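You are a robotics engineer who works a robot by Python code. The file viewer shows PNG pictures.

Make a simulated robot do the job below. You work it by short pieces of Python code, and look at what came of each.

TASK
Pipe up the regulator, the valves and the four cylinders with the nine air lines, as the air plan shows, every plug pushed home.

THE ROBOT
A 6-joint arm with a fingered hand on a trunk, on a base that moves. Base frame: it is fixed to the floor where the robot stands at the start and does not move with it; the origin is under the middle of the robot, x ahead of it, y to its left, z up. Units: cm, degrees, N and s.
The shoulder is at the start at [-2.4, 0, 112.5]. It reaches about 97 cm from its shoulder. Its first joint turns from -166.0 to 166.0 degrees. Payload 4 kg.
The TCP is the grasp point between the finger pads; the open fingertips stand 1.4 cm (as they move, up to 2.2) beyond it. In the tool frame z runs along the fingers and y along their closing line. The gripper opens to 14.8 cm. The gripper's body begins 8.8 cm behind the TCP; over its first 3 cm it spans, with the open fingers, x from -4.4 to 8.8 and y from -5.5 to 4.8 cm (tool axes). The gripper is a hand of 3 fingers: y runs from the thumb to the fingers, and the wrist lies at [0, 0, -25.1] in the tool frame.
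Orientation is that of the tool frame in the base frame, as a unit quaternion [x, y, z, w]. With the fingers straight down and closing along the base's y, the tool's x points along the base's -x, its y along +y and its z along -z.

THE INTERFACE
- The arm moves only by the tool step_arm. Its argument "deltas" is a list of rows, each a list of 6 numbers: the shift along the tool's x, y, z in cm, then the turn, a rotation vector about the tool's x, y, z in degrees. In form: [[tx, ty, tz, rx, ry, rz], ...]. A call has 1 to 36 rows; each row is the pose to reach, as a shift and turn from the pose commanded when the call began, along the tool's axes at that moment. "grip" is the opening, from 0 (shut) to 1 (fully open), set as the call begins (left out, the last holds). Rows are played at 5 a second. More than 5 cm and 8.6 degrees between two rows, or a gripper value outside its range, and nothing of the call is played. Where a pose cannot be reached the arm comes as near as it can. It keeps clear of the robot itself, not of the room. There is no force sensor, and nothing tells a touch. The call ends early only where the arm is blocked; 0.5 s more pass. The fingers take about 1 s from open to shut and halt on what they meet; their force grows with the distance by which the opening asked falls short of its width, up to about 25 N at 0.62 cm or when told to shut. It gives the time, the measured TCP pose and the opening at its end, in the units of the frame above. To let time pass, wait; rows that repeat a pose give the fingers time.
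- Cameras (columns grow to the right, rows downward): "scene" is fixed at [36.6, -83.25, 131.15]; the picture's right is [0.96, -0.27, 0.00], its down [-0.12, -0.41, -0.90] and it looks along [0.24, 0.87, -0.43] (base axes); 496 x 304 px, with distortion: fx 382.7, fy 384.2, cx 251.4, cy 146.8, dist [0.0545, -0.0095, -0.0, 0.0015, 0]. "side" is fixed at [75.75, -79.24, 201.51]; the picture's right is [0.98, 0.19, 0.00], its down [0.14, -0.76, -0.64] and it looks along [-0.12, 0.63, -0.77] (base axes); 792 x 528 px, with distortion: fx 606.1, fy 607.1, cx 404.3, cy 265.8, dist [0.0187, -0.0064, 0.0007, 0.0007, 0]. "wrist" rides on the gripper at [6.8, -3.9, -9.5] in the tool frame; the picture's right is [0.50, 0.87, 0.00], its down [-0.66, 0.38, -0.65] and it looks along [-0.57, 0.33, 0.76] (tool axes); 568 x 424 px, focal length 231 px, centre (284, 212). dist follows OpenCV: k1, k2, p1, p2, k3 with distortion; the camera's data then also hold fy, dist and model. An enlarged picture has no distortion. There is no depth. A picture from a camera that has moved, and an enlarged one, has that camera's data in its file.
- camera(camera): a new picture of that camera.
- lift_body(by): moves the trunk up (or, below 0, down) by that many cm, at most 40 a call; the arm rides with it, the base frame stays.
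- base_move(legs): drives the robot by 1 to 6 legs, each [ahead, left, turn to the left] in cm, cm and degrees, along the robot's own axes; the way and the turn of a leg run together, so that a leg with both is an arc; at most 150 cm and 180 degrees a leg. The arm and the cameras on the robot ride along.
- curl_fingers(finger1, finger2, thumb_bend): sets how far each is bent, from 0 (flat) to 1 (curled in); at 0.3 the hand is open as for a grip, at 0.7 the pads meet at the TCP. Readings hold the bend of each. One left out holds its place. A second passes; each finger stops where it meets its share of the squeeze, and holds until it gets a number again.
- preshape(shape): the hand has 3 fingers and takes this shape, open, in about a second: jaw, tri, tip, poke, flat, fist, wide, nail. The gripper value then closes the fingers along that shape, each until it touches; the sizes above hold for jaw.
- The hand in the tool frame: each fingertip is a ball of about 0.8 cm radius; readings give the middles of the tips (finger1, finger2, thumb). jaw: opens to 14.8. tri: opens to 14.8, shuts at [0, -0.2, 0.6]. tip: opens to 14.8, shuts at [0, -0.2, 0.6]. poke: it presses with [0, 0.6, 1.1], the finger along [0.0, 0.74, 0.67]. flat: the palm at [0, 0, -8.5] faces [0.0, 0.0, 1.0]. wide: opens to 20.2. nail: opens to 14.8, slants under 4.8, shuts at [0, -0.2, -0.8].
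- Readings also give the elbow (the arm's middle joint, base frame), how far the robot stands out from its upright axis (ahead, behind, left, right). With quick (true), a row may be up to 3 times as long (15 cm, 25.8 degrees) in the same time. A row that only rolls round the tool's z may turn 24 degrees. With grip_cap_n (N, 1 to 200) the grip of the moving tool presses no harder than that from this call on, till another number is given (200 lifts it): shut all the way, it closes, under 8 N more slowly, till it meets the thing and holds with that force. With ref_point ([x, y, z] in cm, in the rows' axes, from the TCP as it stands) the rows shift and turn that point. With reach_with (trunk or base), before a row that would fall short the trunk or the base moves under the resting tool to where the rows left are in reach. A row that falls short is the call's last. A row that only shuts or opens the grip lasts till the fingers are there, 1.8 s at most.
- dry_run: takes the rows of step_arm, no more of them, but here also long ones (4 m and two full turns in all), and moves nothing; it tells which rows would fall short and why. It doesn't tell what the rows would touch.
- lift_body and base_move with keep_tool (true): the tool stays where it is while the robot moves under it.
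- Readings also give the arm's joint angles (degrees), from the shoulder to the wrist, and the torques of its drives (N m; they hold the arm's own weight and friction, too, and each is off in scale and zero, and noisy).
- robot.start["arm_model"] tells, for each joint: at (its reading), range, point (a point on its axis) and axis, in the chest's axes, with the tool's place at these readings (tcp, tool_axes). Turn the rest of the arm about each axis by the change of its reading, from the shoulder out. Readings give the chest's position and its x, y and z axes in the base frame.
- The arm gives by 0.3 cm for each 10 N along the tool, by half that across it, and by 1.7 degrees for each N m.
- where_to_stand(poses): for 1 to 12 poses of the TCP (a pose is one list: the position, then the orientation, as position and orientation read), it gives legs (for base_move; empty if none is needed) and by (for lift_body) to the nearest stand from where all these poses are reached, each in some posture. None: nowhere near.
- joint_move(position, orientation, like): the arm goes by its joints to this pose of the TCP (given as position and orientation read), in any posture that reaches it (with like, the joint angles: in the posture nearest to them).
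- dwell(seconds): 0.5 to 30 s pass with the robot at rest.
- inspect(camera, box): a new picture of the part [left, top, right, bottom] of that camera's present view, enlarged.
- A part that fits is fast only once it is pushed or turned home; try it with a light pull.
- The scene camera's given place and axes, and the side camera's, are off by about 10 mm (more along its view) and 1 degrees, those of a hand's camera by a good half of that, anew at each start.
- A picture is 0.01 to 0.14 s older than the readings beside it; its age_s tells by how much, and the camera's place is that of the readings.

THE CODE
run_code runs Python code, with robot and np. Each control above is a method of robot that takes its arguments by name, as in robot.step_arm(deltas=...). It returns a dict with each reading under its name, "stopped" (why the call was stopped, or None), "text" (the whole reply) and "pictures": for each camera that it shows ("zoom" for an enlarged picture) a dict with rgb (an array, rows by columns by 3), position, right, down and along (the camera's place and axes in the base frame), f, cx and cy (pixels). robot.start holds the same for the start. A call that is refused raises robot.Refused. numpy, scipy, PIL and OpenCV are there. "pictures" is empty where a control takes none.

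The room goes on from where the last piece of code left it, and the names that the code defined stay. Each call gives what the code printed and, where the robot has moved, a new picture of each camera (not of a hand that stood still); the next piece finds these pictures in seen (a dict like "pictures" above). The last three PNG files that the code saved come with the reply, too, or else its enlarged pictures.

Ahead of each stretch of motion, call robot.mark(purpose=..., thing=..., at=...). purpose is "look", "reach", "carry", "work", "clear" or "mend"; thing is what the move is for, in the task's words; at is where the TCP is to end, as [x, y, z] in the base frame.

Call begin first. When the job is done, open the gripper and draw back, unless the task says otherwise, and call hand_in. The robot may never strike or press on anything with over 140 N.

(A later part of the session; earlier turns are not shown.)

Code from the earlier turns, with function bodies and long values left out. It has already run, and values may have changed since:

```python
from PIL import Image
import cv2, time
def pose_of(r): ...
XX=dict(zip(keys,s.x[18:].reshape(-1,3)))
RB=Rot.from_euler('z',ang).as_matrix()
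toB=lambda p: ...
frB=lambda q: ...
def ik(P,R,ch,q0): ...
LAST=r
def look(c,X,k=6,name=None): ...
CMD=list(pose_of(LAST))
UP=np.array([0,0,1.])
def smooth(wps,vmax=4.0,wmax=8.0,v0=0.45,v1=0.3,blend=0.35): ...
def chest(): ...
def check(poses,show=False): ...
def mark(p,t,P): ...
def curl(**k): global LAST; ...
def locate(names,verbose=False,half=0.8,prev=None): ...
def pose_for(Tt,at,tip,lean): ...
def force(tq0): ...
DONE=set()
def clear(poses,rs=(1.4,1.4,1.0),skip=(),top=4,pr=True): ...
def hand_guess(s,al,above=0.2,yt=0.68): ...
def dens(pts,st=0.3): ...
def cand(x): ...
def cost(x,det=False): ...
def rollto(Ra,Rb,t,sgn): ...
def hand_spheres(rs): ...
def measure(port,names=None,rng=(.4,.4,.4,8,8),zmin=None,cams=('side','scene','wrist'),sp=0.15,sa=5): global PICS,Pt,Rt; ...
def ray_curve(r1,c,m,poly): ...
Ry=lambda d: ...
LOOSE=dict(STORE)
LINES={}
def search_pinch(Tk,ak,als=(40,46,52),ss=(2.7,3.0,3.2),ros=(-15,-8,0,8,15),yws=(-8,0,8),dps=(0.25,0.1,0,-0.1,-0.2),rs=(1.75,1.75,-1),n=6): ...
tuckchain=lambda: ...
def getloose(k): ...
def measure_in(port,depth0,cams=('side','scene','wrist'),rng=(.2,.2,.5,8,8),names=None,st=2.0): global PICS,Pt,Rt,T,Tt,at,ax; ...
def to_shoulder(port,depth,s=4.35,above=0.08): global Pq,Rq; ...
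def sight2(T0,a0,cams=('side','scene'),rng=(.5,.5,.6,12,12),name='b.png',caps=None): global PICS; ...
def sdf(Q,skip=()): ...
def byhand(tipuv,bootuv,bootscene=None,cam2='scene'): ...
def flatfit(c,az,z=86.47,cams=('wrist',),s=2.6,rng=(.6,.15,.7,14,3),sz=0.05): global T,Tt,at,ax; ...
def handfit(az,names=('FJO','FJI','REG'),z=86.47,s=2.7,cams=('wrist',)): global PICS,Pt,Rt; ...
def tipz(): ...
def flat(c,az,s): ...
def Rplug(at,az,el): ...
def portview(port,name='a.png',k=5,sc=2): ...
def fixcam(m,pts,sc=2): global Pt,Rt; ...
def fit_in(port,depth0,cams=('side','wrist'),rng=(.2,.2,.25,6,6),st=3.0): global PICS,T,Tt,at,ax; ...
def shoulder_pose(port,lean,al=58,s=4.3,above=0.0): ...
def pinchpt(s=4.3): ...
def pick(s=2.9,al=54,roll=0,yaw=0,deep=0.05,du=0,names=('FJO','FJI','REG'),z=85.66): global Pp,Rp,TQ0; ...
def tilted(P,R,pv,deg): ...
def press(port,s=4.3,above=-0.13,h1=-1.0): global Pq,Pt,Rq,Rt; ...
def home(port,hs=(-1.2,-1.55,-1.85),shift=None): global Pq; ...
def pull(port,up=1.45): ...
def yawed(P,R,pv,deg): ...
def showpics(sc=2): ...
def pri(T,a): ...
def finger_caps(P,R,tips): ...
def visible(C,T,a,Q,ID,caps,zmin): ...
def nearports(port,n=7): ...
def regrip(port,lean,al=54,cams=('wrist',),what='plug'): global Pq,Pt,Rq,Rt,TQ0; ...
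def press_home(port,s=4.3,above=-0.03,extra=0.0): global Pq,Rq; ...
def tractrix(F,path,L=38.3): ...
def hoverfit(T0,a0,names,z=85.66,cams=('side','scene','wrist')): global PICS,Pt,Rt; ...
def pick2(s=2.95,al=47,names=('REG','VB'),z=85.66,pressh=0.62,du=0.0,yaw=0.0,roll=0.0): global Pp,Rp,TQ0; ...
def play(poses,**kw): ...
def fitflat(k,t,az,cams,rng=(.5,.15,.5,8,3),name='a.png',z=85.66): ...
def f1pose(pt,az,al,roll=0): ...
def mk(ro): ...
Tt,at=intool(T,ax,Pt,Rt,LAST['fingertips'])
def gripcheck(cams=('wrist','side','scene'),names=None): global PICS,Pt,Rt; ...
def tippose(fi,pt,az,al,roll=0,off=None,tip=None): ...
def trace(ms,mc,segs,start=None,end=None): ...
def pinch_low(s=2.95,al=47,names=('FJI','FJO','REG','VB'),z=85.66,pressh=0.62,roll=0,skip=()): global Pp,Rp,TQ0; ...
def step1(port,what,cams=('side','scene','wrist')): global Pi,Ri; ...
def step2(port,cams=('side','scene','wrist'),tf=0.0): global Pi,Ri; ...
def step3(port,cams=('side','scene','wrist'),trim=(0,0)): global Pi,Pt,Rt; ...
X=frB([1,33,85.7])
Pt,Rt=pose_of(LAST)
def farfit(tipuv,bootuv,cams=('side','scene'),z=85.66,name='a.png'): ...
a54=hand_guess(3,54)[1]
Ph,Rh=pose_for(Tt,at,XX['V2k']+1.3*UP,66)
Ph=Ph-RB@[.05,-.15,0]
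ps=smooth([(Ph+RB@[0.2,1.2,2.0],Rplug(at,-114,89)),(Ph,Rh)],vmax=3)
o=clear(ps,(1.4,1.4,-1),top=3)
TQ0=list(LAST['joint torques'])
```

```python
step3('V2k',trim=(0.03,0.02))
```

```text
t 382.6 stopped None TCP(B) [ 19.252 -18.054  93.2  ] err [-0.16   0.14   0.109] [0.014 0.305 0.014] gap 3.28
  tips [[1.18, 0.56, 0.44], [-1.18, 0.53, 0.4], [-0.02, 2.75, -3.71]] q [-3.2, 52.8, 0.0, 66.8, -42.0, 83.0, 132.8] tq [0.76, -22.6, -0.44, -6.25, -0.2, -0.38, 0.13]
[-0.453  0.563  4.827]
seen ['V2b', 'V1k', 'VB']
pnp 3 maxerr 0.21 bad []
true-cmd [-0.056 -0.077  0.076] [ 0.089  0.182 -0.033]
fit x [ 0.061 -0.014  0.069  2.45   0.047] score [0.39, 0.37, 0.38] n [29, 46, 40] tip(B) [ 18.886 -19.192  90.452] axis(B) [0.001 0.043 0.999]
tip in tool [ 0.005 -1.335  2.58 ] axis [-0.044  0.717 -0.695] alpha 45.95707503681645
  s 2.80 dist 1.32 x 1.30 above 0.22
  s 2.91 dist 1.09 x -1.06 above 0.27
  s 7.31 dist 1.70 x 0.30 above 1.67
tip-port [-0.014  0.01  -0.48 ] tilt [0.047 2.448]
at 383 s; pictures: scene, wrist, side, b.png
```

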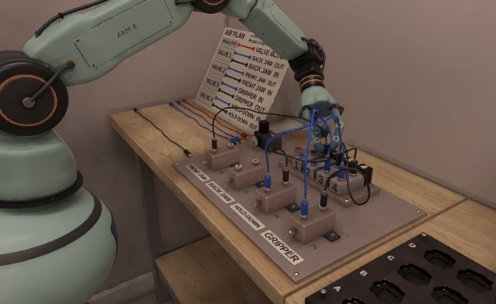

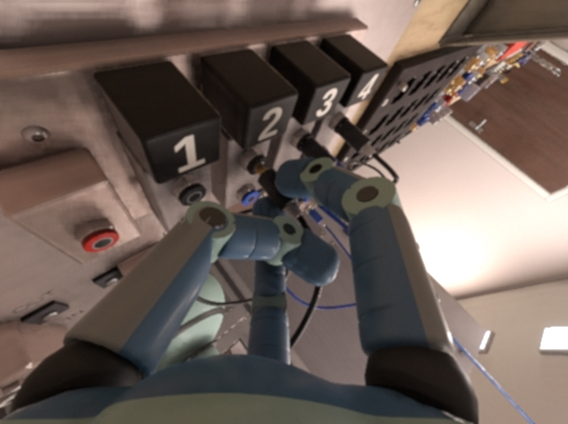

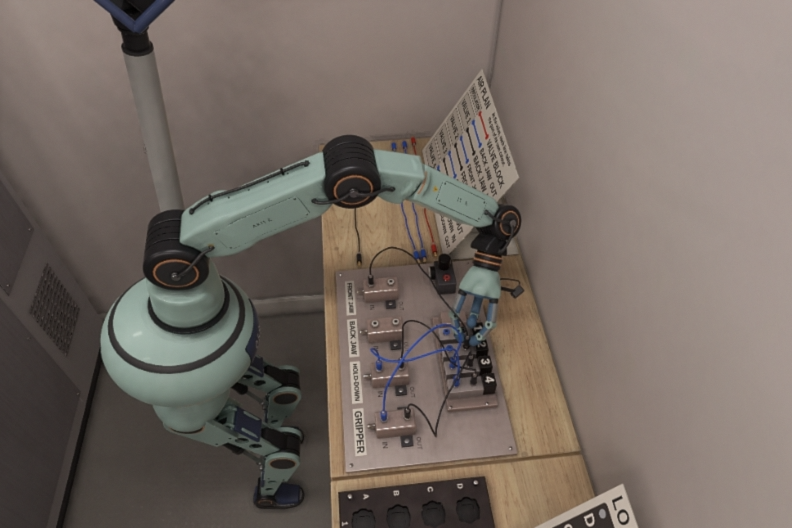

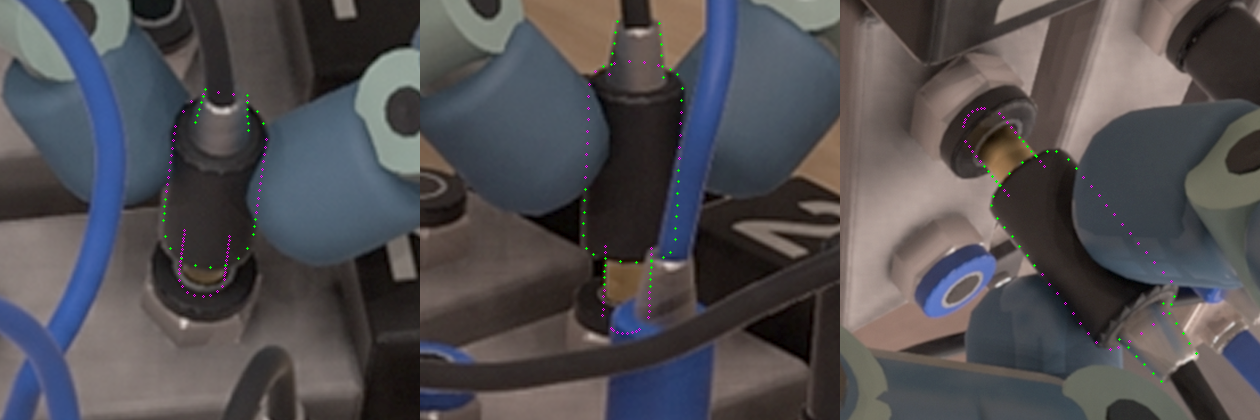

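```python
regrip('V2k',66,53,('side','scene','wrist'),'second plug of the black line')
```

```text
rows 3 ik err 0.00 min [ -4.  53.   0.  66. -45.  84. 134.] max [ -4.  54.   0.  66. -43.  87. 135.] end [ -4.  54.   0.  66. -45.  87. 135.]
clear: f1dT-sol2 2.01 @0 | thm-sol1 2.18 @0 | f1dT-plugV3k 2.49 @0
t 384.0 None bend [0.64, 0.64, 1.0] tips [[1.67, 1.0, 0.56], [-1.67, 0.89, 0.63], [-0.07, 2.65, -3.49]] err [-0.128  0.109  0.009] tq [0.39, -24.21, 0.01, -6.97, -0.58, 0.41, 0.11]
t 384.8 stopped None TCP(B) [ 19.09  -18.412  94.51 ] err [-0.099 -0.029 -0.1  ] [0.097 0.191 0.211] gap 3.22
  tips [[1.67, 1.0, 0.56], [-1.59, 0.9, 0.54], [-0.07, 2.65, -3.49]] q [-4.1, 53.3, 0.0, 66.3, -45.3, 86.7, 135.1] tq [0.01, -23.81, -0.15, -6.67, -0.71, 0.49, 0.16]
seen ['V2b', 'V1k', 'VB']
pnp 3 maxerr 0.32 bad []
true-cmd [-0.039 -0.145 -0.074] [0.082 0.232 0.233]
fit x [ 0.061 -0.024 -0.041  2.444 -1.451] score [0.43, 0.39, 0.42] n [52, 57, 62] tip(B) [ 18.907 -19.192  90.413] axis(B) [-0.025  0.043  0.999]
tip in tool [ 0.063 -2.869  3.044] axis [-0.045  0.78  -0.624] alpha 51.412670829454825
  s 4.50 dist 1.87 x 1.81 above -0.47
  s 4.58 dist 1.50 x -1.45 above -0.40
  s 8.39 dist 1.68 x 0.24 above 1.66
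tip-port [ 0.007  0.01  -0.52 ] tilt [-1.45   2.441]
pinch point: s 4.26 above -0.15 side 0.13
at 385 s; pictures: scene, wrist, side, b.png
```

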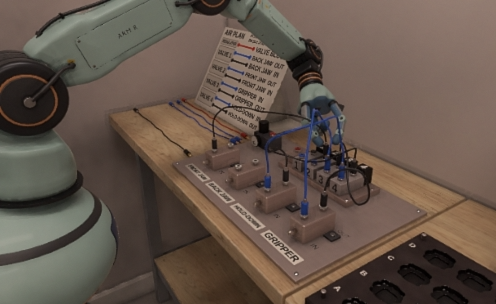

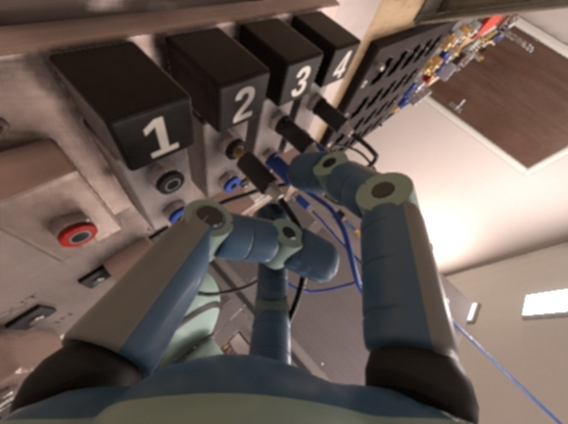

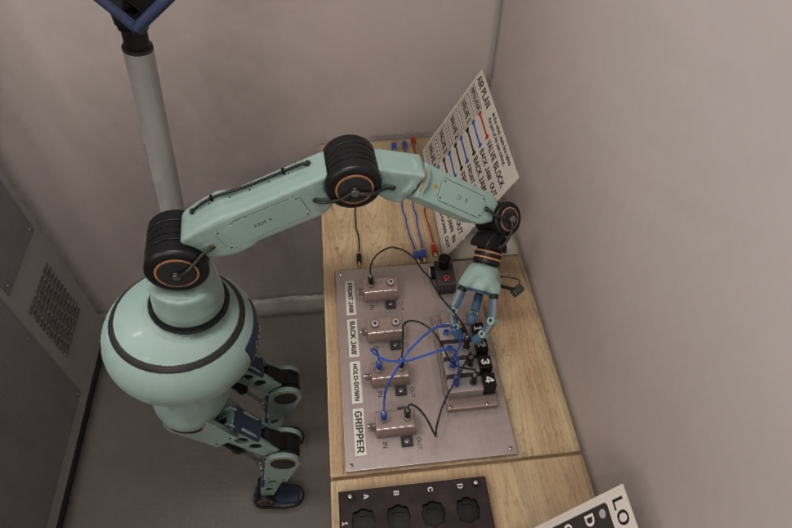

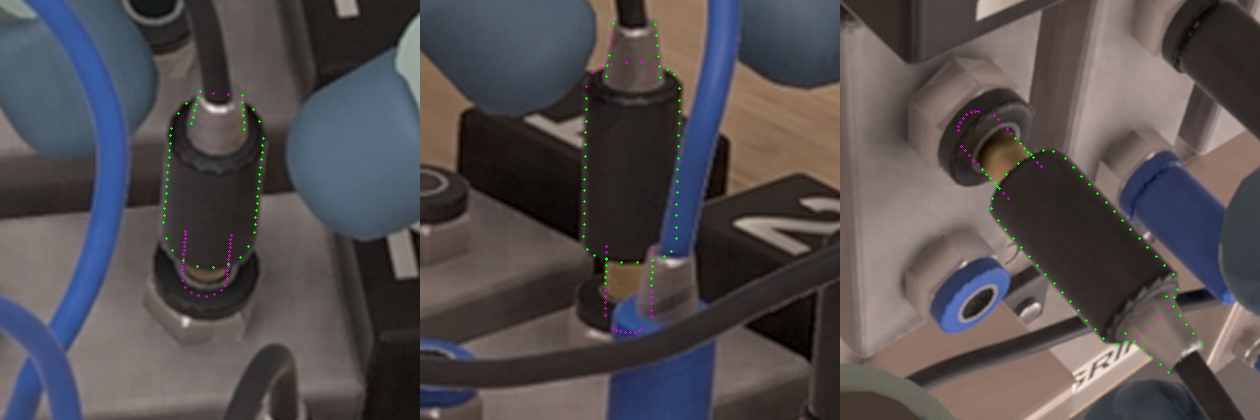

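```python
press_home('V2k')
```

```text
t 385.7 stopped None TCP(B) [ 18.915 -18.233  94.53 ] err [-0.204 -0.01  -0.113] [0.097 0.191 0.211] gap 3.22
  tips [[1.67, 1.0, 0.56], [-1.59, 0.9, 0.54], [0.04, 2.82, -3.52]] q [-4.3, 53.2, 0.0, 66.5, -45.3, 86.7, 135.4] tq [-0.32, -24.73, -0.04, -7.0, -0.6, 0.31, 0.18]
t 386.7 None bend [0.71, 0.71, 1.0] tips [[0.87, 0.18, 0.26], [-0.81, 0.19, 0.22], [-0.01, 2.7, -3.82]] err [-0.212 -0.071 -0.093] tq [-1.09, -22.36, -0.16, -6.22, 0.1, 0.06, 0.13]
t 388.4 stopped None TCP(B) [ 19.083 -18.368  93.37 ] err [-0.108 -0.01   0.577] [-0.179  0.185  0.262] gap 2.99
  tips [[0.95, 0.82, 0.34], [-0.84, 0.66, 0.31], [-0.01, 2.72, -3.55]] q [-4.2, 54.7, 0.0, 65.9, -45.6, 86.2, 136.0] tq [-0.38, -14.29, -0.18, -3.31, 1.98, -1.97, 0.06]
F [ 0.48  -0.924 17.444]
at 388 s; pictures: scene, wrist, side, a.png
```

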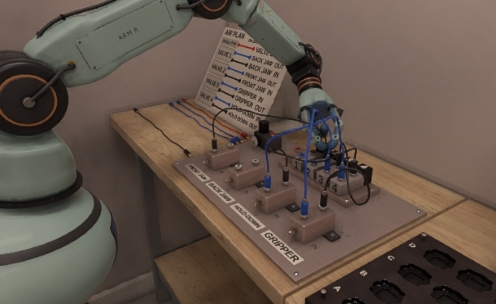

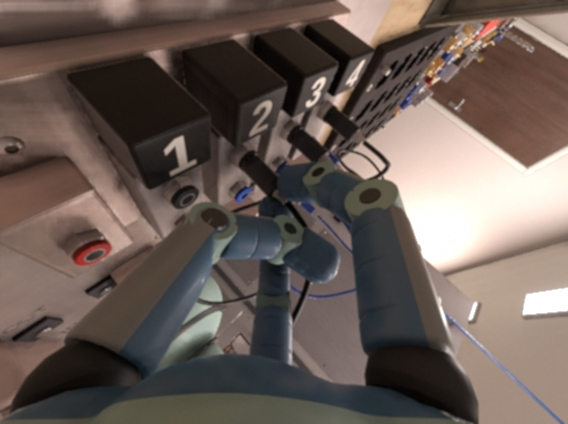

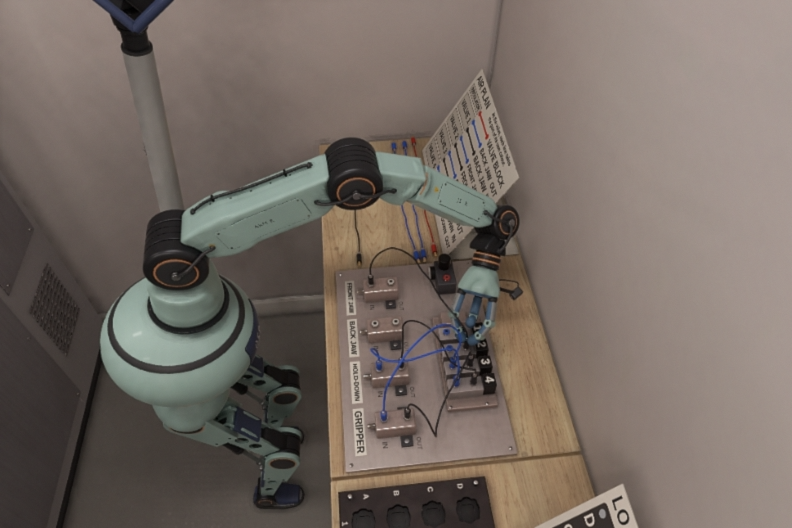

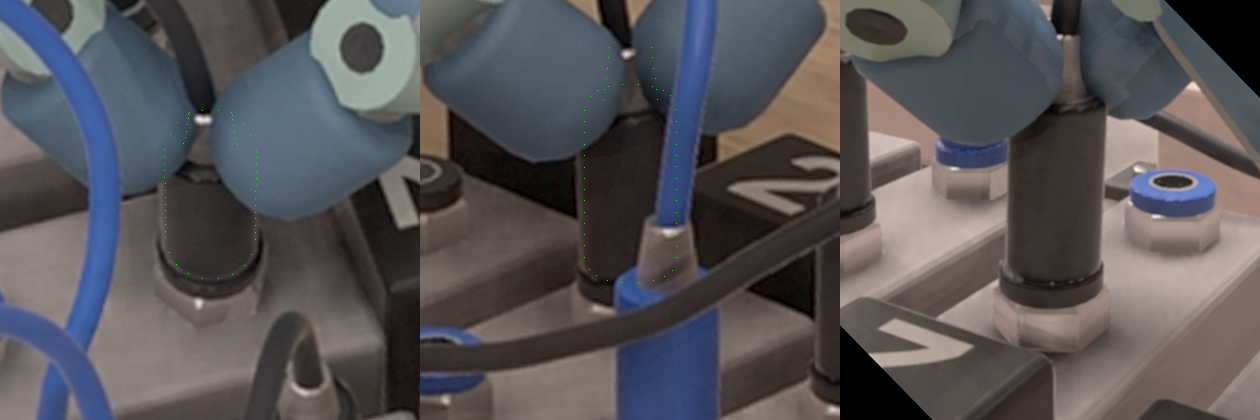

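```python
pull('V2k',1.45)
ms=look('side',frB([10,-8,97]),3.6,'a.png');mc=look('scene',frB([10,-8,97]),3);Image.fromarray(cv2.resize((255*(mc['rgb']/255.)**0.75).astype('u1'),None,fx=2,fy=2,interpolation=cv2.INTER_CUBIC)).save('c.png')
```

```text
t 389.5 stopped None TCP(B) [ 18.91  -18.692  93.98 ] err [-0.178 -0.105 -0.263] [0.199 0.317 0.269] gap 3.35
  tips [[0.86, 0.2, 0.32], [-0.81, 0.1, 0.23], [-0.01, 2.66, -3.74]] q [-3.8, 53.5, 0.0, 66.7, -45.5, 86.1, 135.4] tq [-1.01, -26.16, 0.11, -8.23, -0.94, 0.77, 0.13]
F [-1.107 -2.344 -3.913]
at 389 s; pictures: scene, wrist, side, b.png, a.png, c.png
```

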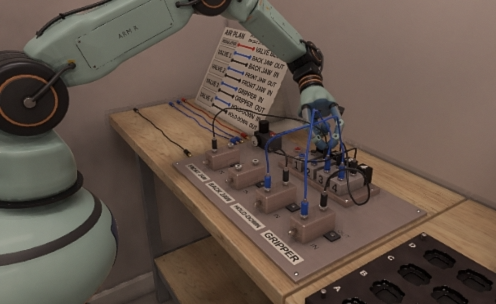

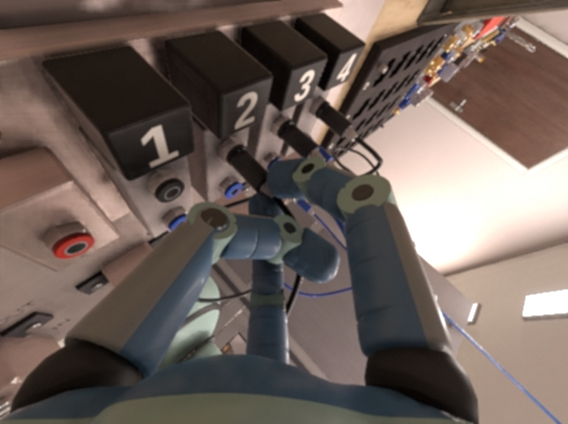

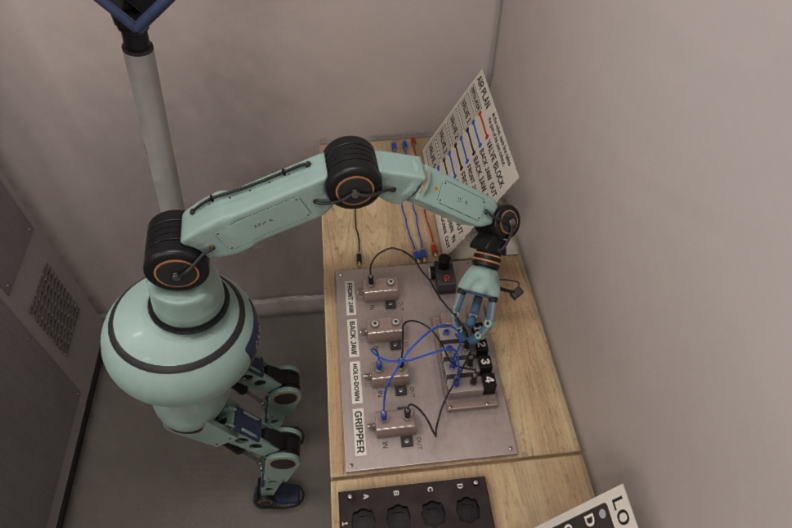

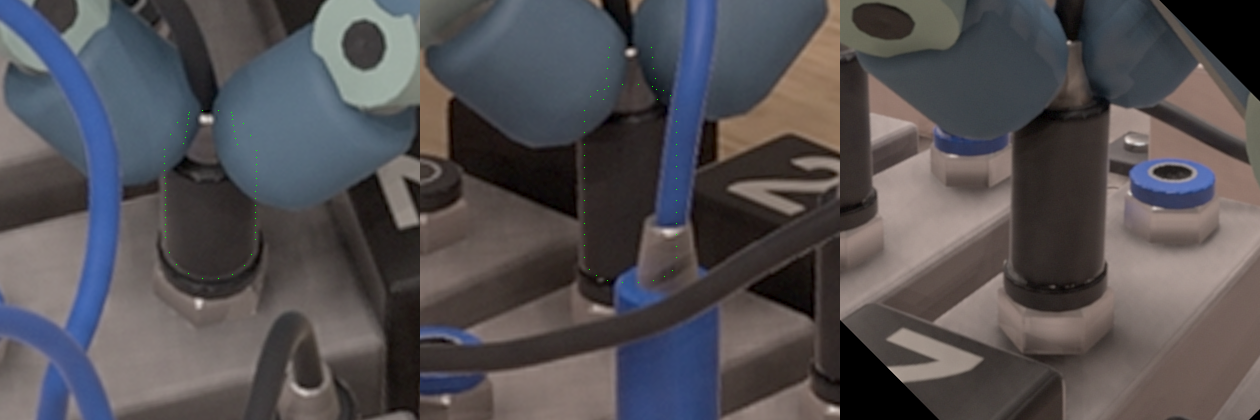

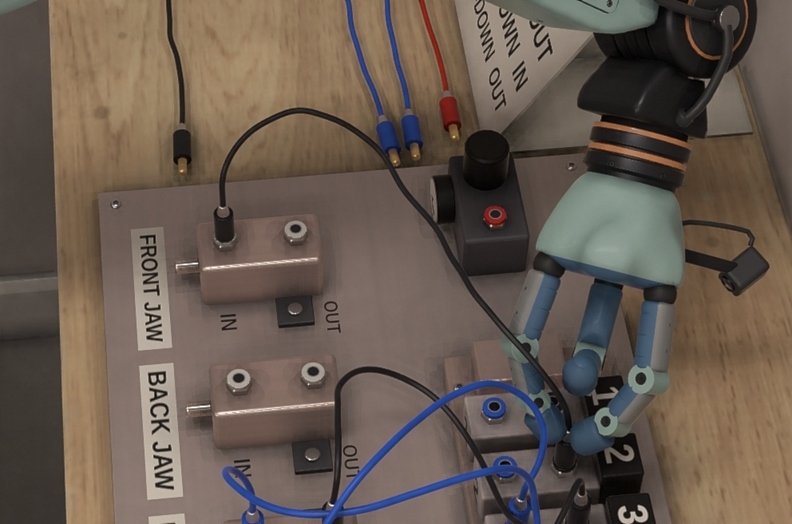

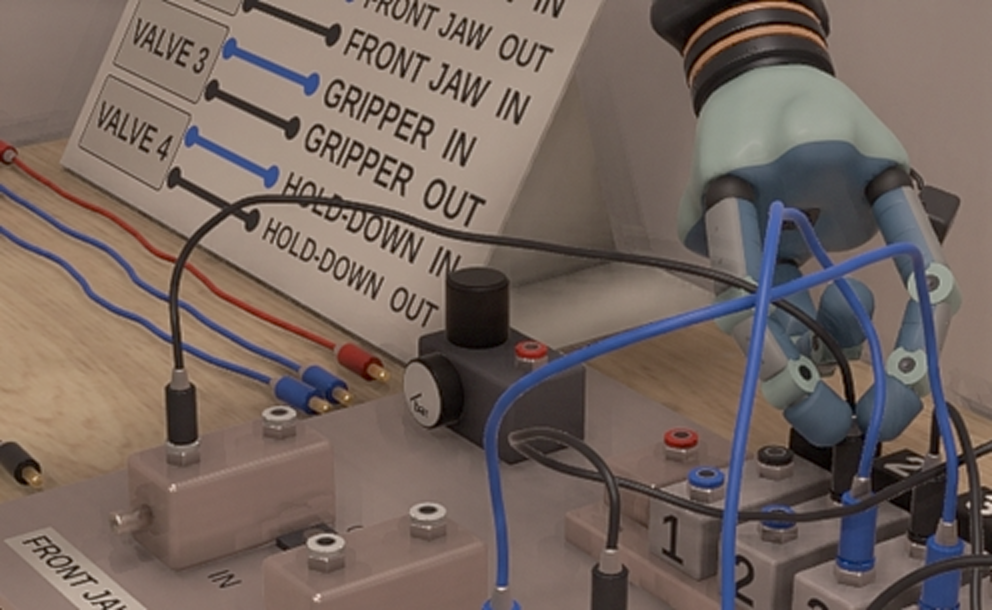

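```python
DONE.add('V2k')
o=trace(ms,mc,[([(224,170),(250,128),(300,110)],[(180,370),(176,300),(185,255),(215,220),(260,200),(330,200)]),([(350,127),(395,175),(440,240),(480,300),(520,350),(550,385),(567,420)],[(260,200),(330,200),(400,212),(470,237),(560,250),(650,260),(720,277),(780,302),(825,340),(848,385)])])
LINES['k3']=dens([toB(XX['FJI']+3.2*UP)]+o+[toB(XX['V2k']+3.2*UP)]);print(len(LINES['k3'])*.3)
Tg,ag=hand_guess(2.9,50,0.25)
for port,leans in (('FJO',(-70,-85,-100,-115)),('V2b',(70,85,100,115,130)),('BJI',(-90,-110,-130,-145)),('BJO',(-90,-110,-130,-145)),('V1k',(55,66,80)),('V1b',(70,85,100,115))):
  for lean in leans:
    P_,R_=pose_for(Tg,ag,XX[port]-0.6*UP,lean);q,e=ik(P_,R_,chest(),np.array([-10,30,0,110,-70,55,130.] if lean>0 else [20,30,0,120,60,60,-150.]));print(port,lean,q.round(),round(e,2),end=' ');clear([(P_,R_)],(1.9,1.9,-1),top=4,skip=('port'+port,))
```

```text
(224, 170) [  0.1  -2.8 100.8] 0.1
(250, 128) [ 2.1  3.2 97.5] 1.6
(300, 110) [ 5.3  2.9 99.2] 0.1
(350, 127) [ 8.2  1.2 99.1] 0.4
(395, 175) [10.6 -2.7 98.8] 0.1
(440, 240) [12.6 -8.  98.8] 0.3
(480, 300) [ 14.2 -13.1  99.4] 0.2
(520, 350) [ 16.1 -16.5  98.9] 0.5
(550, 385) [ 17.7 -18.1  97.5] 0.2
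(567, 420) [ 18.6 -19.3  95.4] 2.7
47.699999999999996
FJO -70 [  16.   37.    0.  103.   42.   73. -155.] 0.0 clear: f2p-linek3 -0.38 @0 | wrist-25-lineb1 0.19 @0 | f1d-plugFJI 1.31 @0 | cam-linek1 2.28 @0
FJO -85 [  19.   34.    0.  113.   53.   66. -155.] 0.0 clear: f1m-linek3 -0.50 @0 | wrist-25-lineb1 0.32 @0 | f1d-plugFJI 0.62 @0 | palm-linek1 2.05 @0
FJO -100 [  22.   30.    0.  123.   66.   59. -157.] 0.0 clear: f1p-linek3 -0.99 @0 | f1m-plugFJI 0.03 @0 | f1dT-portFJI 2.54 @0 | f1dT-FJ 2.66 @0
FJO -115 [  22.   26.    0.  133.   83.   53. -163.] 0.0 clear: f1p-linek3 -0.20 @0 | f1m-plugFJI -0.02 @0 | f1dT-FJ 2.66 @0 | f1dT-portFJI 2.67 @0
V2b 70 [ -5.  47.   0.  82. -46.  76. 140.] 0.0 clear: f1m-linek3 -0.95 @0 | f1m-plugV2k -0.54 @0 | f2dT-linek1 0.77 @0 | f1dT-portV2k 2.03 @0
V2b 85 [ -6.  41.   0.  95. -57.  65. 140.] 0.0 clear: f1d-plugV2k -0.60 @0 | f1d-linek3 -0.55 @0 | f2dT-linek1 0.66 @0 | thm-portV1b 1.95 @0
V2b 100 [ -7.  36.   0. 107. -70.  55. 142.] 0.0 clear: wrist-12-linek3 -1.81 @0 | f1d-plugV2k 0.13 @0 | f2dT-linek1 0.54 @0 | f1dT-portV2k 1.97 @0
V2b 115 [ -5.  31.   0. 117. -88.  47. 148.] 0.0 clear: wrist-12-linek3 -0.96 @0 | f2dT-linek1 0.42 @0 | f1d-plugV2k 0.75 @0 | f1dT-portV2k 2.08 @0
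V2b 130 [  -2.   28.    0.  126. -112.   41.  158.] 0.0 clear: f1p-linek3 -0.81 @0 | f2dT-linek1 0.32 @0 | f1dT-plugV2k 1.18 @0 | f2dT-plugV3b 2.00 @0
BJI -90 [  36.   34.    0.  114.   46.   70. -161.] 0.0 clear: wrist-19-lineb2 -2.67 @0 | wrist-25-lineb1 -1.21 @0 | thp-plugHDI 0.02 @0 | f2p-linek1 1.49 @0
BJI -110 [  40.   30.    0.  126.   61.   62. -163.] 0.0 clear: wrist-16-lineb2 -0.31 @0 | f2m-linek1 1.72 @0 | palm-plugHDI 2.38 @0 | f2dT-portBJO 2.63 @0
BJI -130 [  42.   26.    0.  139.   82.   56. -168.] 0.0 clear: f1dT-BJ 2.65 @0 | f2m-linek1 2.70 @0 | f2dT-portBJO 2.92 @0 | palm-lineb2 3.17 @0
BJI -145 [  41.   23.    0.  148.  101.   54. -175.] 0.0 clear: f1dT-BJ 2.65 @0 | f2dT-portBJO 3.23 @0 | f2m-linek1 3.49 @0 | f2p-lineb2 4.24 @0
BJO -90 [  33.   37.    0.  106.   47.   72. -156.] 0.0 clear: wrist-25-lineb2 -2.58 @0 | wrist-19-lineb1 -2.46 @0 | thp-linek1 -1.01 @0 | thp-plugHDO 0.02 @0
BJO -110 [  36.   32.    0.  119.   62.   63. -157.] 0.0 clear: wrist-19-lineb2 -2.14 @0 | f2d-linek1 -0.23 @0 | wrist-25-lineb1 0.37 @0 | palm-plugHDI 0.53 @0
BJO -130 [  37.   27.    0.  133.   83.   55. -163.] 0.0 clear: f2m-linek1 -0.73 @0 | wrist-12-lineb2 0.59 @0 | palm-plugHDI 2.27 @0 | f1dT-BJ 2.65 @0
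BJO -145 [  35.   24.    0.  142.  103.   52. -169.] 0.0 clear: f2m-linek1 -0.82 @0 | f1dT-BJ 2.65 @0 | thm-portBJI 2.82 @0 | wrist-12-lineb2 2.95 @0
V1k 55 [ -5.  60.   0.  53. -36.  96. 139.] 0.0 clear: f1dT-sol1 1.45 @0 | wrist-25-wall 1.86 @0 | wrist-25-sign 1.94 @0 | f1dT-sol2 1.94 @0
V1k 66 [ -7.  54.   0.  65. -42.  87. 137.] 0.0 clear: wrist-25-sign 1.42 @0 | f1dT-sol1 1.42 @0 | f2m-linek3 1.87 @0 | f2dT-portV1b 2.07 @0
V1k 80 [ -9.  48.   0.  79. -50.  75. 136.] 0.0 clear: f2p-linek3 1.00 @0 | f1dT-sol1 1.41 @0 | f2dT-portV1b 1.97 @0 | f1dT-sol2 2.34 @0
V1b 70 [ -9.  47.   0.  80. -44.  79. 141.] 0.0 clear: f2p-linek3 -0.94 @0 | f2dT-linek1 1.45 @0 | f1dT-portV1k 2.03 @0 | thm-portVB 2.43 @0
V1b 85 [-11.  42.   0.  93. -54.  68. 141.] 0.0 clear: f2p-linek3 -0.35 @0 | f2dT-linek1 1.28 @0 | f1dT-portV1k 1.95 @0 | f1dT-V1 2.66 @0
V1b 100 [-11.  36.   0. 105. -67.  58. 143.] 0.0 clear: wrist-12-linek3 -0.98 @0 | f2dT-linek1 1.22 @0 | f1dT-portV1k 1.97 @0 | f1dT-V1 2.66 @0
V1b 115 [-11.  32.   0. 116. -83.  50. 148.] 0.0 clear: wrist-12-linek3 -1.54 @0 | f2dT-linek1 1.23 @0 | f1dT-portV1k 2.08 @0 | f1dT-V1 2.66 @0
at 389 s; pictures: none, as the robot has not moved
```

```python
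LINES['k3']=dens([toB(XX['FJI']+3.2*UP),[0.3,1.3,96.5],[2.1,2.8,98.3]]+o[2:8]+[[17.7,-18.1,97.5],toB(XX['V2k']+3.2*UP)]);print(len(LINES['k3'])*.3)
t3,a3=getloose('b3');t4,a4=getloose('b4');c=t3+3.0*a3;w=c-t4;g=c-0.55*(w-(w@a4)*a4);print(toB(g),np.linalg.norm(w-(w@a4)*a4))
Pg,Rg=tippose(1,g+2.3*UP,94,54,0,RB@[-0.1,-0.12,0.05])
P0,R0=CMD[0].copy(),CMD[1].copy()
wps=[(P0-2.5*R0[:,2],R0),(P0-7*R0[:,2]+RB@[0.5,0,0.5],R0),(frB([20,-6,103]),Rplug(a54,-95,62)),(frB([15.5,3,105]),Rplug(a54,-25,42)),(frB([12,10,100]),Rplug(a54,55,24)),(Pg+RB@[0,0,3],Rplug(a54,92,2)),(Pg,Rg)]
ps=smooth(wps,vmax=4);print(check(ps,True));o_=clear(ps[1:],(1.8,1.8,-1),top=6)
```

```text
38.699999999999996
[13.083 11.887 85.66 ] 1.7608225422284618
rows 33 ik err 0.00 min [-33.  18.   0.  57. -45.  54. -38.] max [ -5.  55.   0.  96.  -5.  94. 135.] end [-33.  45.   0.  88. -39.  66. -36.]
[[ -5.  54.   0.  64. -45.  89. 135.]
 [ -7.  55.   0.  57. -44.  94. 132.]
 [ -9.  51.   0.  59. -41.  92. 130.]
 [-10.  45.   0.  67. -38.  85. 127.]
 [-10.  39.   0.  73. -34.  79. 124.]
 [-10.  34.   0.  78. -30.  73. 119.]
 [-10.  31.   0.  82. -28.  69. 113.]
 [-11.  28.   0.  85. -27.  65. 106.]
 [-11.  26.   0.  88. -25.  63.  98.]
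 [-11.  24.   0.  90. -23.  60.  90.]
 [-11.  22.   0.  92. -21.  58.  82.]
 [-11.  21.   0.  93. -18.  56.  73.]
 [-11.  20.   0.  95. -15.  55.  64.]
 [-11.  19.   0.  96. -12.  54.  54.]
 [-11.  18.   0.  96.  -8.  54.  44.]
 [-11.  18.   0.  96.  -6.  54.  35.]
 [-12.  19.   0.  95.  -5.  56.  28.]
 [-12.  20.   0.  94.  -5.  57.  21.]
 [-13.  21.   0.  94.  -5.  58.  14.]
 [-14.  22.   0.  93.  -6.  60.   7.]
 [-15.  23.   0.  92.  -6.  61.   1.]
 [-16.  24.   0.  91.  -7.  62.  -6.]
 [-17.  25.   0.  91.  -8.  63. -12.]
 [-19.  26.   0.  90.  -8.  64. -18.]
 [-20.  27.   0.  89.  -9.  65. -24.]
 [-22.  29.   0.  89. -12.  66. -29.]
 [-24.  31.   0.  88. -16.  67. -31.]
 [-26.  34.   0.  88. -21.  68. -33.]
 [-28.  36.   0.  88. -25.  68. -35.]
 [-30.  39.   0.  88. -30.  68. -37.]
 [-32.  41.   0.  88. -34.  68. -38.]
 [-33.  43.   0.  88. -37.  67. -37.]
 [-33.  45.   0.  88. -39.  66. -36.]]
True
clear: f2dT-looseb4 0.91 @31 | f2dT-looseb3 1.09 @31 | wrist-25-sign 1.35 @0 | f1dT-table 2.01 @31 | f2d-loosered 2.18 @31 | f2d-linek3 2.27 @0
at 389 s; pictures: none, as the robot has not moved
```

```python
wps=[(P0-2.2*R0[:,2],Rplug(a54,-113,86)),(frB([21,-13.8,98.8]),Rplug(a54,-108,73)),(frB([19.5,-6,103.5]),Rplug(a54,-85,55)),(frB([15,3,105]),Rplug(a54,-20,40)),(frB([12,10,100]),Rplug(a54,55,24)),(Pg+RB@[0,0,3],Rplug(a54,92,2)),(Pg,Rg)]
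ps=smooth(wps,vmax=4);assert check(ps);o_=clear(ps,(1.8,1.8,-1),top=5,skip=('loose',));assert o_[0][1][0]>0.5
mark('clear','second plug of the black line',wps[1][0])
curl(finger1=0.652,finger2=0.652)
mark('reach','first plug of the next blue line',Pg-2*UP)
play(ps)
Pt,Rt=locate(['FJO','BJI','BJO','REG','VB','V1b','V1k'])
X=t3+2*a3;PICS={c:look(c,X,6 if c!='wrist' else 3) for c in ('side','scene','wrist')}
t3,a3=fitflat('b3',LOOSE['b3'][0],96,('side','scene','wrist'),name='c.png',rng=(.3,.1,.4,6,2))
print(toB(Pt+Rt@LAST['fingertips'][1]),toB(g))
```

```text
rows 32 ik err 0.00 min [-33.  18.   0.  66. -43.  55. -38.] max [ -5.  51.   0.  96.  -4.  86. 134.] end [-33.  45.   0.  88. -39.  66. -36.]
clear: f2m-linek3 0.14 @0 | f1dT-plugV2k 0.98 @0 | f1dT-table 2.01 @31 | f1dT-board 3.31 @31 | f1dT-sol2 3.82 @0
Traceback (most recent call last):
  File "code271", line 2, in <module>
    ps=smooth(wps,vmax=4);assert check(ps);o_=clear(ps,(1.8,1.8,-1),top=5,skip=('loose',));assert o_[0][1][0]>0.5
                                                                                                  ^^^^^^^^^^^^^^^
AssertionError
at 389 s; pictures: none, as the robot has not moved
```

```python
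mark('clear','second plug of the black line',wps[1][0])
curl(finger1=0.652,finger2=0.652)
mark('reach','first plug of the next blue line',Pg-2*UP)
play(ps)
Pt,Rt=locate(['FJO','BJI','BJO','REG','VB','V1b','V1k'])
X=t3+2*a3;PICS={c:look(c,X,6 if c!='wrist' else 3) for c in ('side','scene','wrist')}
t3,a3=fitflat('b3',LOOSE['b3'][0],96,('side','scene','wrist'),name='c.png',rng=(.3,.1,.4,6,2))
print(toB(Pt+Rt@LAST['fingertips'][1]),toB(g))
```

```text
t 390.4 None bend [0.65, 0.65, 1.0] tips [[1.62, 0.93, 0.45], [-1.59, 0.8, 0.57], [-0.01, 2.77, -3.56]] err [-0.163 -0.089 -0.113] tq [0.36, -24.09, -0.22, -6.86, -0.61, 0.39, 0.11]
t 397.3 stopped None TCP(B) [11.366 11.707 88.84 ] err [-0.344  0.138 -0.055] [-0.015  0.061  0.047] gap 3.21
  tips [[1.46, 0.95, 0.61], [-1.52, 0.84, 0.66], [-0.05, 2.73, -3.49]] q [-33.2, 44.9, 0.0, 88.7, -38.5, 66.2, -36.1] tq [-0.64, -22.18, -0.21, -6.15, -0.47, 0.28, 0.14]
seen ['REG', 'VB']
pnp 2 maxerr 0.07 bad []
true-cmd [-0.336 -0.024 -0.235] [-0.121  0.24   0.01 ]
fit x [ 0.011 -0.007  0.006 -0.869  0.362] score [0.37, 0.41, 0.36] n [71, 76, 65] tip(B) [12.477  8.909 85.645] axis(B) [-0.12   0.993  0.006]
[12.866 11.939 87.625] [13.083 11.887 85.66 ]
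at 397 s; pictures: scene, wrist, side, c.png
```

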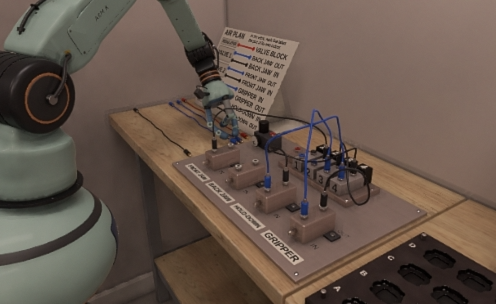

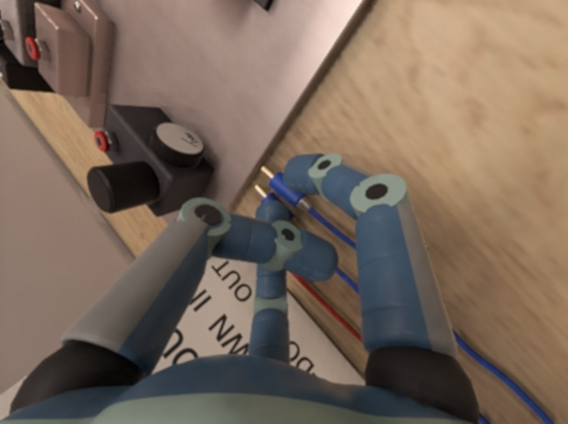

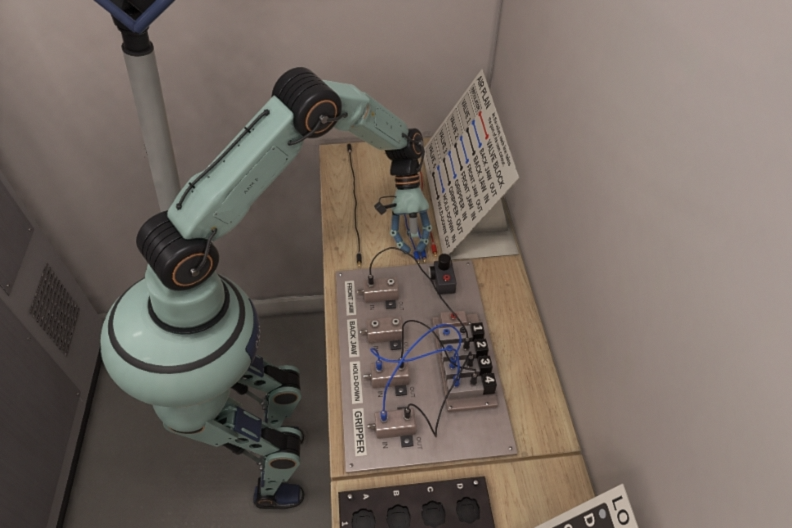

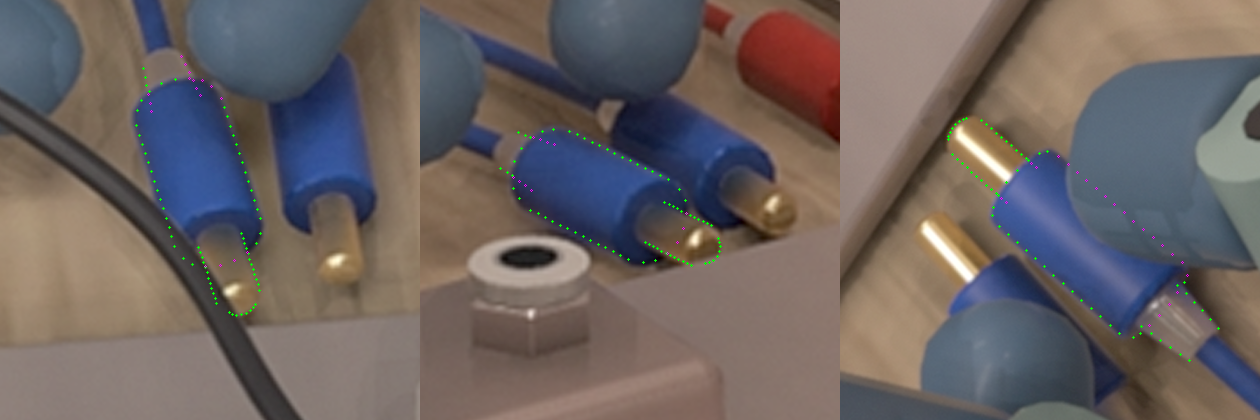

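```python
def sweep(fi,gb,sg,az0,az1,key,names,d=3.1,al0=54,al1=48):
    global TQ0
    off=Pt-CMD[0]
    pr=[(0,0,87.3,0),(0.05,0,86.85,0),(0.3,0,86.55,.1),(0.95,0.0,86.35,.3),(0.58*d,0.0,86.2,.6),(0.84*d,0.0,86.05,.9),(d,0.0,86.0,1)]
    seq=[tippose(fi,frB([gb[0]+sg*a,gb[1]+b,z]),az0+(az1-az0)*t,al0+(al1-al0)*t,0,off,LAST['fingertips'][fi]) for a,b,z,t in pr]
    o=clear([(p+off,r) for p,r in seq],(1.8,1.8,-1),top=4,skip=('loose'+key,));assert o[0][1][0]>-0.35
    TQ0=list(LAST['joint torques'])
    play(seq);print(force(TQ0),tipz());LOOSE.pop(key)
    handfit(az1,names,z=85.66,s=2.8,cams=('side','scene','wrist'))
sweep(1,toB(g),-1,94,86,'b3',('FJO','BJO','REG','VB'))
```

```text
clear: f2d-looseb4 -0.14 @2 | f1dT-table 0.14 @6 | f2d-loosered 1.58 @1 | f1dT-board 2.79 @2
t 399.1 stopped None TCP(B) [ 8.471 11.882 87.2  ] err [-0.32   0.046 -0.088] [-0.054  0.386  0.127] gap 3.23
  tips [[1.46, 0.95, 0.61], [-1.41, 1.14, 0.51], [-0.05, 2.73, -3.49]] q [-35.1, 49.4, 0.0, 85.9, -36.8, 73.4, -28.1] tq [-1.11, -21.92, -0.1, -6.39, -0.26, 0.56, 0.02]
[ 1.145 -0.633 -1.352] [86.12 86.05]
seen []
true-cmd [-0.158  0.002 -0.261] [-0.079  0.406  0.146]
fit x [-0.116  0.006  0.255  2.006 -0.511] score [0.32, 0.26, 0.36] n [72, 66, 69] tip(B) [ 8.29   9.272 85.676] axis(B) [ 0.105  0.994 -0.009]
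tip in tool [ 0.159 -1.01   2.734] axis [-0.038  0.747 -0.664] alpha 48.425538498193944
  s 2.83 dist 1.44 x 1.41 above 0.29
  s 3.14 dist 1.47 x -1.45 above 0.24
  s 6.93 dist 2.17 x 0.05 above 2.17
az 83.99441886163088
at 399 s; pictures: scene, wrist, side, b.png
```

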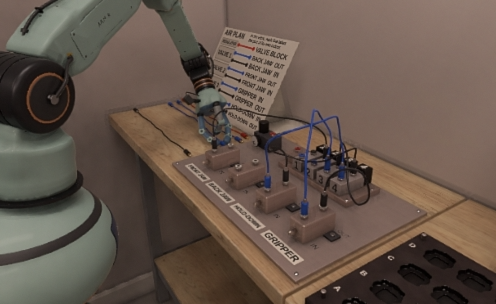

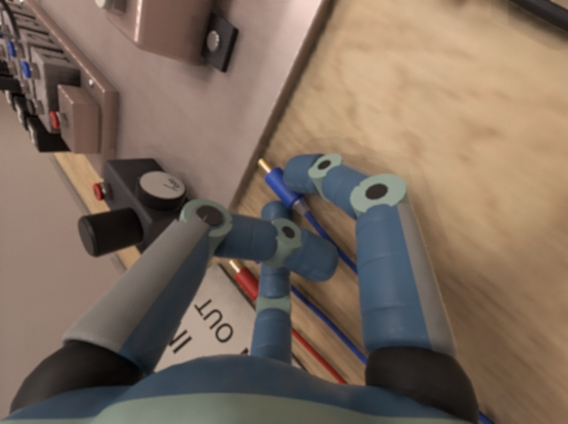

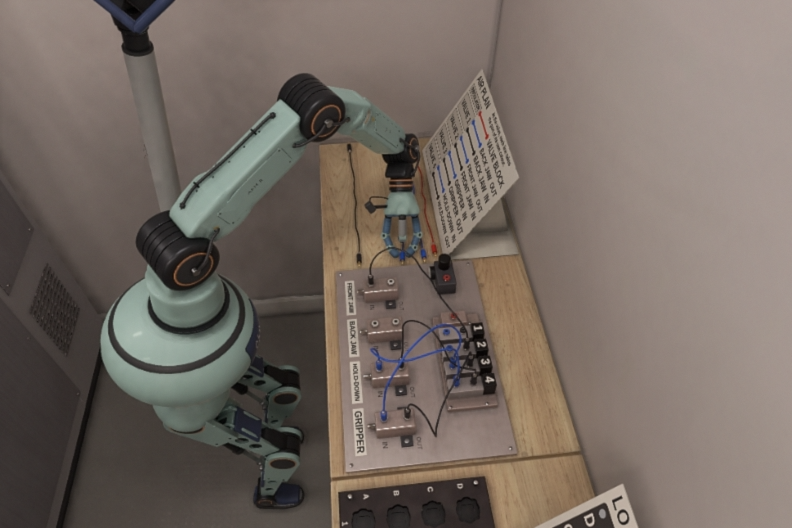

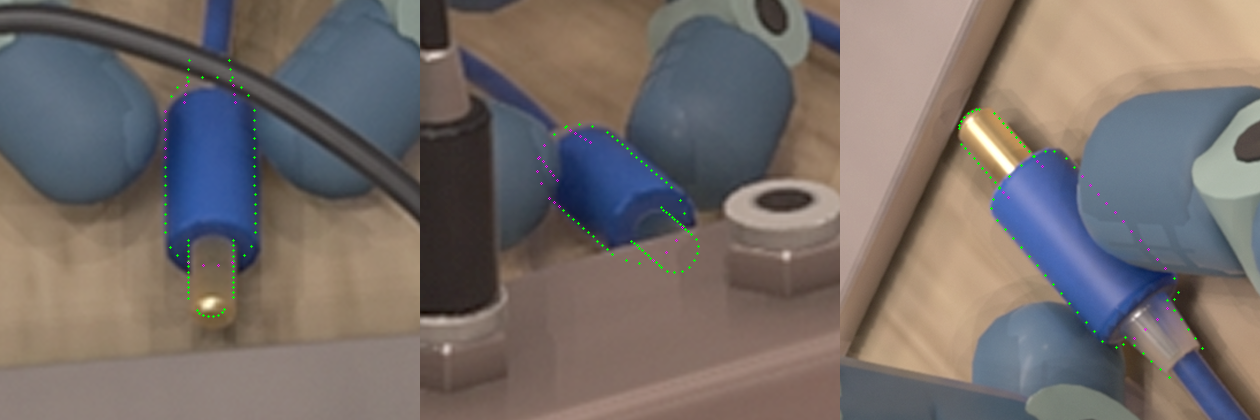

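```python
Pt[2]=0.5*(Pt[2]+pose_of(LAST)[0][2])
pinch_low(2.9,47,names=('REG','VB','FJO'),pressh=0.64)
```

```text
clear: f2m-looseb4 0.90 @0 | f2m-loosered 3.13 @0 | f2m-sign 5.17 @0
t 400.4 stopped None TCP(B) [ 8.534 12.019 86.72 ] err [-0.206 -0.015  0.193] [0.264 0.147 0.134] gap 3.23
  tips [[1.43, 0.86, 0.62], [-1.51, 0.82, 0.54], [-0.05, 2.73, -3.49]] q [-35.1, 50.9, 0.0, 83.9, -35.9, 75.0, -26.9] tq [-1.14, -18.71, 0.2, -4.15, 0.26, -0.62, 0.08]
F [0.272 0.995 8.654] [85.69 85.76]
t 401.3 None bend [0.69, 0.68, 1.0] tips [[1.05, 0.42, 0.46], [-1.26, 0.48, 0.54], [-0.05, 2.73, -3.49]] err [-0.3   -0.049  0.033] tq [-1.52, -22.24, -0.21, -5.84, -0.18, 0.38, 0.1]
F [ 0.148 -0.228  0.85 ] [85.94 85.83]
seen ['REG', 'VB']
pnp 2 maxerr 0.14 bad []
true-cmd [-0.171 -0.18  -0.031] [0.198 0.113 0.089]
fit x [ 0.201  0.031 -0.159 -1.934 -0.999] score [0.4] n [55] tip(B) [ 8.482  8.741 85.712] axis(B) [ 0.071  0.997 -0.017]
tip in tool [-0.237 -1.745  2.685] axis [ 0.032  0.745 -0.666] alpha 48.21470048886104
  s 3.14 dist 1.21 x 1.19 above 0.21
  s 3.05 dist 1.13 x -1.12 above 0.12
  s 7.45 dist 1.62 x -0.05 above 1.62
az 85.92748122220675
at 401 s; pictures: scene, wrist, side, b.png
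```

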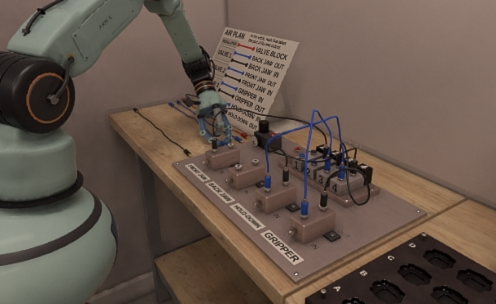

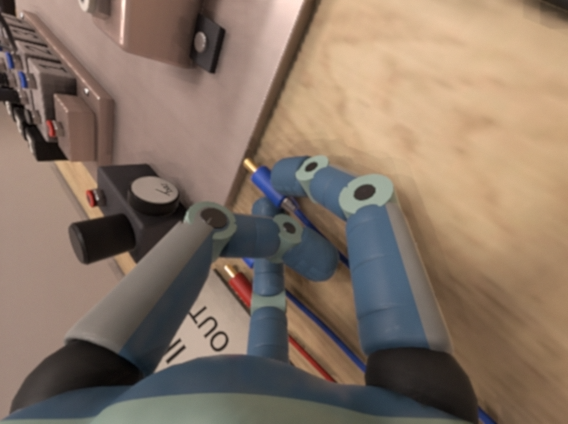

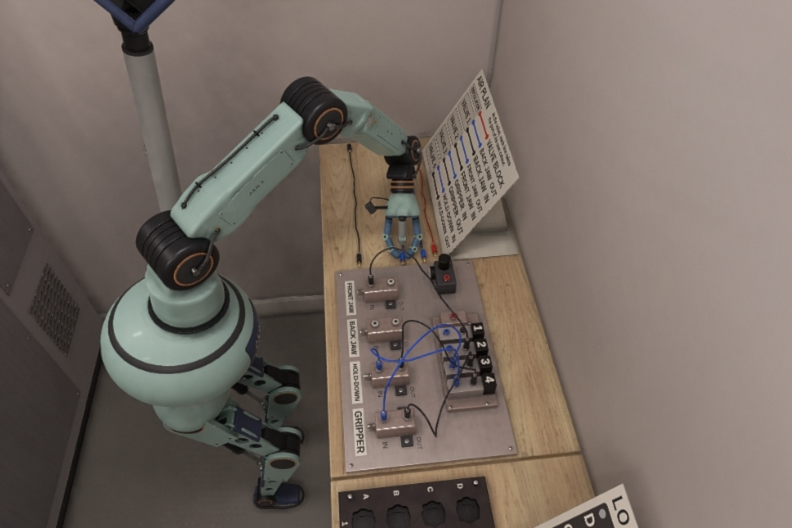

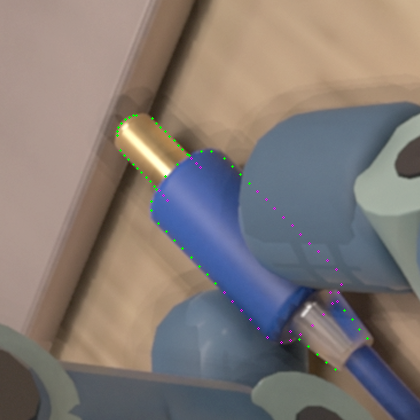

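```python
for lean in (-75,-82,-90):
    P_,R_=pose_for(Tt,at,XX['FJO']-0.6*UP,lean);print(lean,end=' ');clear([(P_,R_)],(1.9,1.9,-1),top=4,skip=('portFJO',))
Ph,Rh=pose_for(Tt,at,XX['FJO']+1.3*UP,-83);Ph=Ph-RB@[-.15,-.12,0]
P0=CMD[0].copy()
wps=[(P0+RB@[0,0.3,2],CMD[1].copy()),(frB([7.5,11,97]),Rplug(at,88,22)),(frB([6,7,104.5]),Rplug(at,92,45)),(frB([4.8,0.2,105]),Rplug(at,96,68)),(Ph+RB@[0,-0.6,4],Rplug(at,97,86)),(Ph,Rh)]
ps=smooth(wps,vmax=3);print(check(ps));o_=clear(ps[2:],(1.4,1.4,-1),top=4)
L=LINES['k3']
print([round(float(min(np.linalg.norm(L-toB(p+r@(Tt+s*at)),axis=1).min() for s in (0,1,2,3,4))),1) for p,r in ps])
```

```text
-75 clear: f2p-linek3 -0.18 @0 | f1d-plugFJI 0.74 @0 | wrist-25-lineb1 1.08 @0 | palm-linek1 2.76 @0
-82 clear: f2p-linek3 0.26 @0 | f1d-plugFJI 0.48 @0 | wrist-25-lineb1 1.24 @0 | palm-linek1 2.72 @0
-90 clear: f1d-plugFJI 0.30 @0 | f1d-linek3 0.55 @0 | wrist-25-lineb1 2.25 @0 | f1dT-portFJI 2.77 @0
rows 15 ik err 0.00 min [ -35.    8.    0.   84.  -36.   52. -149.] max [ 18.  50.   0. 114.  50.  76. -28.] end [  18.   30.    0.  113.   50.   67. -149.]
True
clear: f2m-linek3 0.12 @12 | f1d-plugFJI 1.79 @12 | wrist-25-lineb1 2.76 @12 | f2dT-portFJO 3.72 @12
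[13.9, 11.8, 9.6, 7.7, 5.6, 4.0, 3.5, 2.7, 2.6, 3.6, 3.2, 3.2, 3.2, 3.6, 4.1]
at 401 s; pictures: none, as the robot has not moved
```

```python
mark('carry','first plug of the blue line to FRONT JAW OUT',Ph)
play(ps);TQ0=list(LAST['joint torques'])
measure('FJO',sp=.35,sa=10,rng=(.7,.7,.5,14,14));portview('FJO')
```

```text
t 404.9 stopped None TCP(B) [ 4.317 -0.767 95.05 ] err [-0.374 -0.04  -0.181] [-0.017  0.089  0.226] gap 3.22
  tips [[1.05, 0.42, 0.46], [-1.21, 0.54, 0.49], [-0.05, 2.73, -3.49]] q [18.5, 30.1, 0.0, 113.2, 49.8, 66.6, -149.6] tq [0.5, -18.22, -0.13, -5.47, 0.25, 0.52, 0.07]
seen ['FJO']
pnp 1 maxerr 0.03 bad []
true-cmd [-0.204  0.009 -0.149] [-0.08   0.046  0.05 ]
fit x [-0.073 -0.041  0.08   1.625 -2.686] score [0, 0.31, 0.37] n [0, 9, 56] tip(B) [ 4.558  0.018 92.065] axis(B) [-0.046  0.03   0.998]
tip in tool [-0.239 -1.756  2.55 ] axis [ 0.076  0.765 -0.64 ] alpha 50.20027546167753
  s 3.10 dist 1.08 x 1.05 above 0.20
  s 3.00 dist 1.21 x -1.20 above 0.10
  s 7.31 dist 1.79 x -0.37 above 1.75
moved in hand [-0.002 -0.011 -0.135] 3.136128435952918  tip-port [-0.042  0.018  1.231] tilt [-2.636  1.702]
at 405 s; pictures: scene, wrist, side, b.png, a.png
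```

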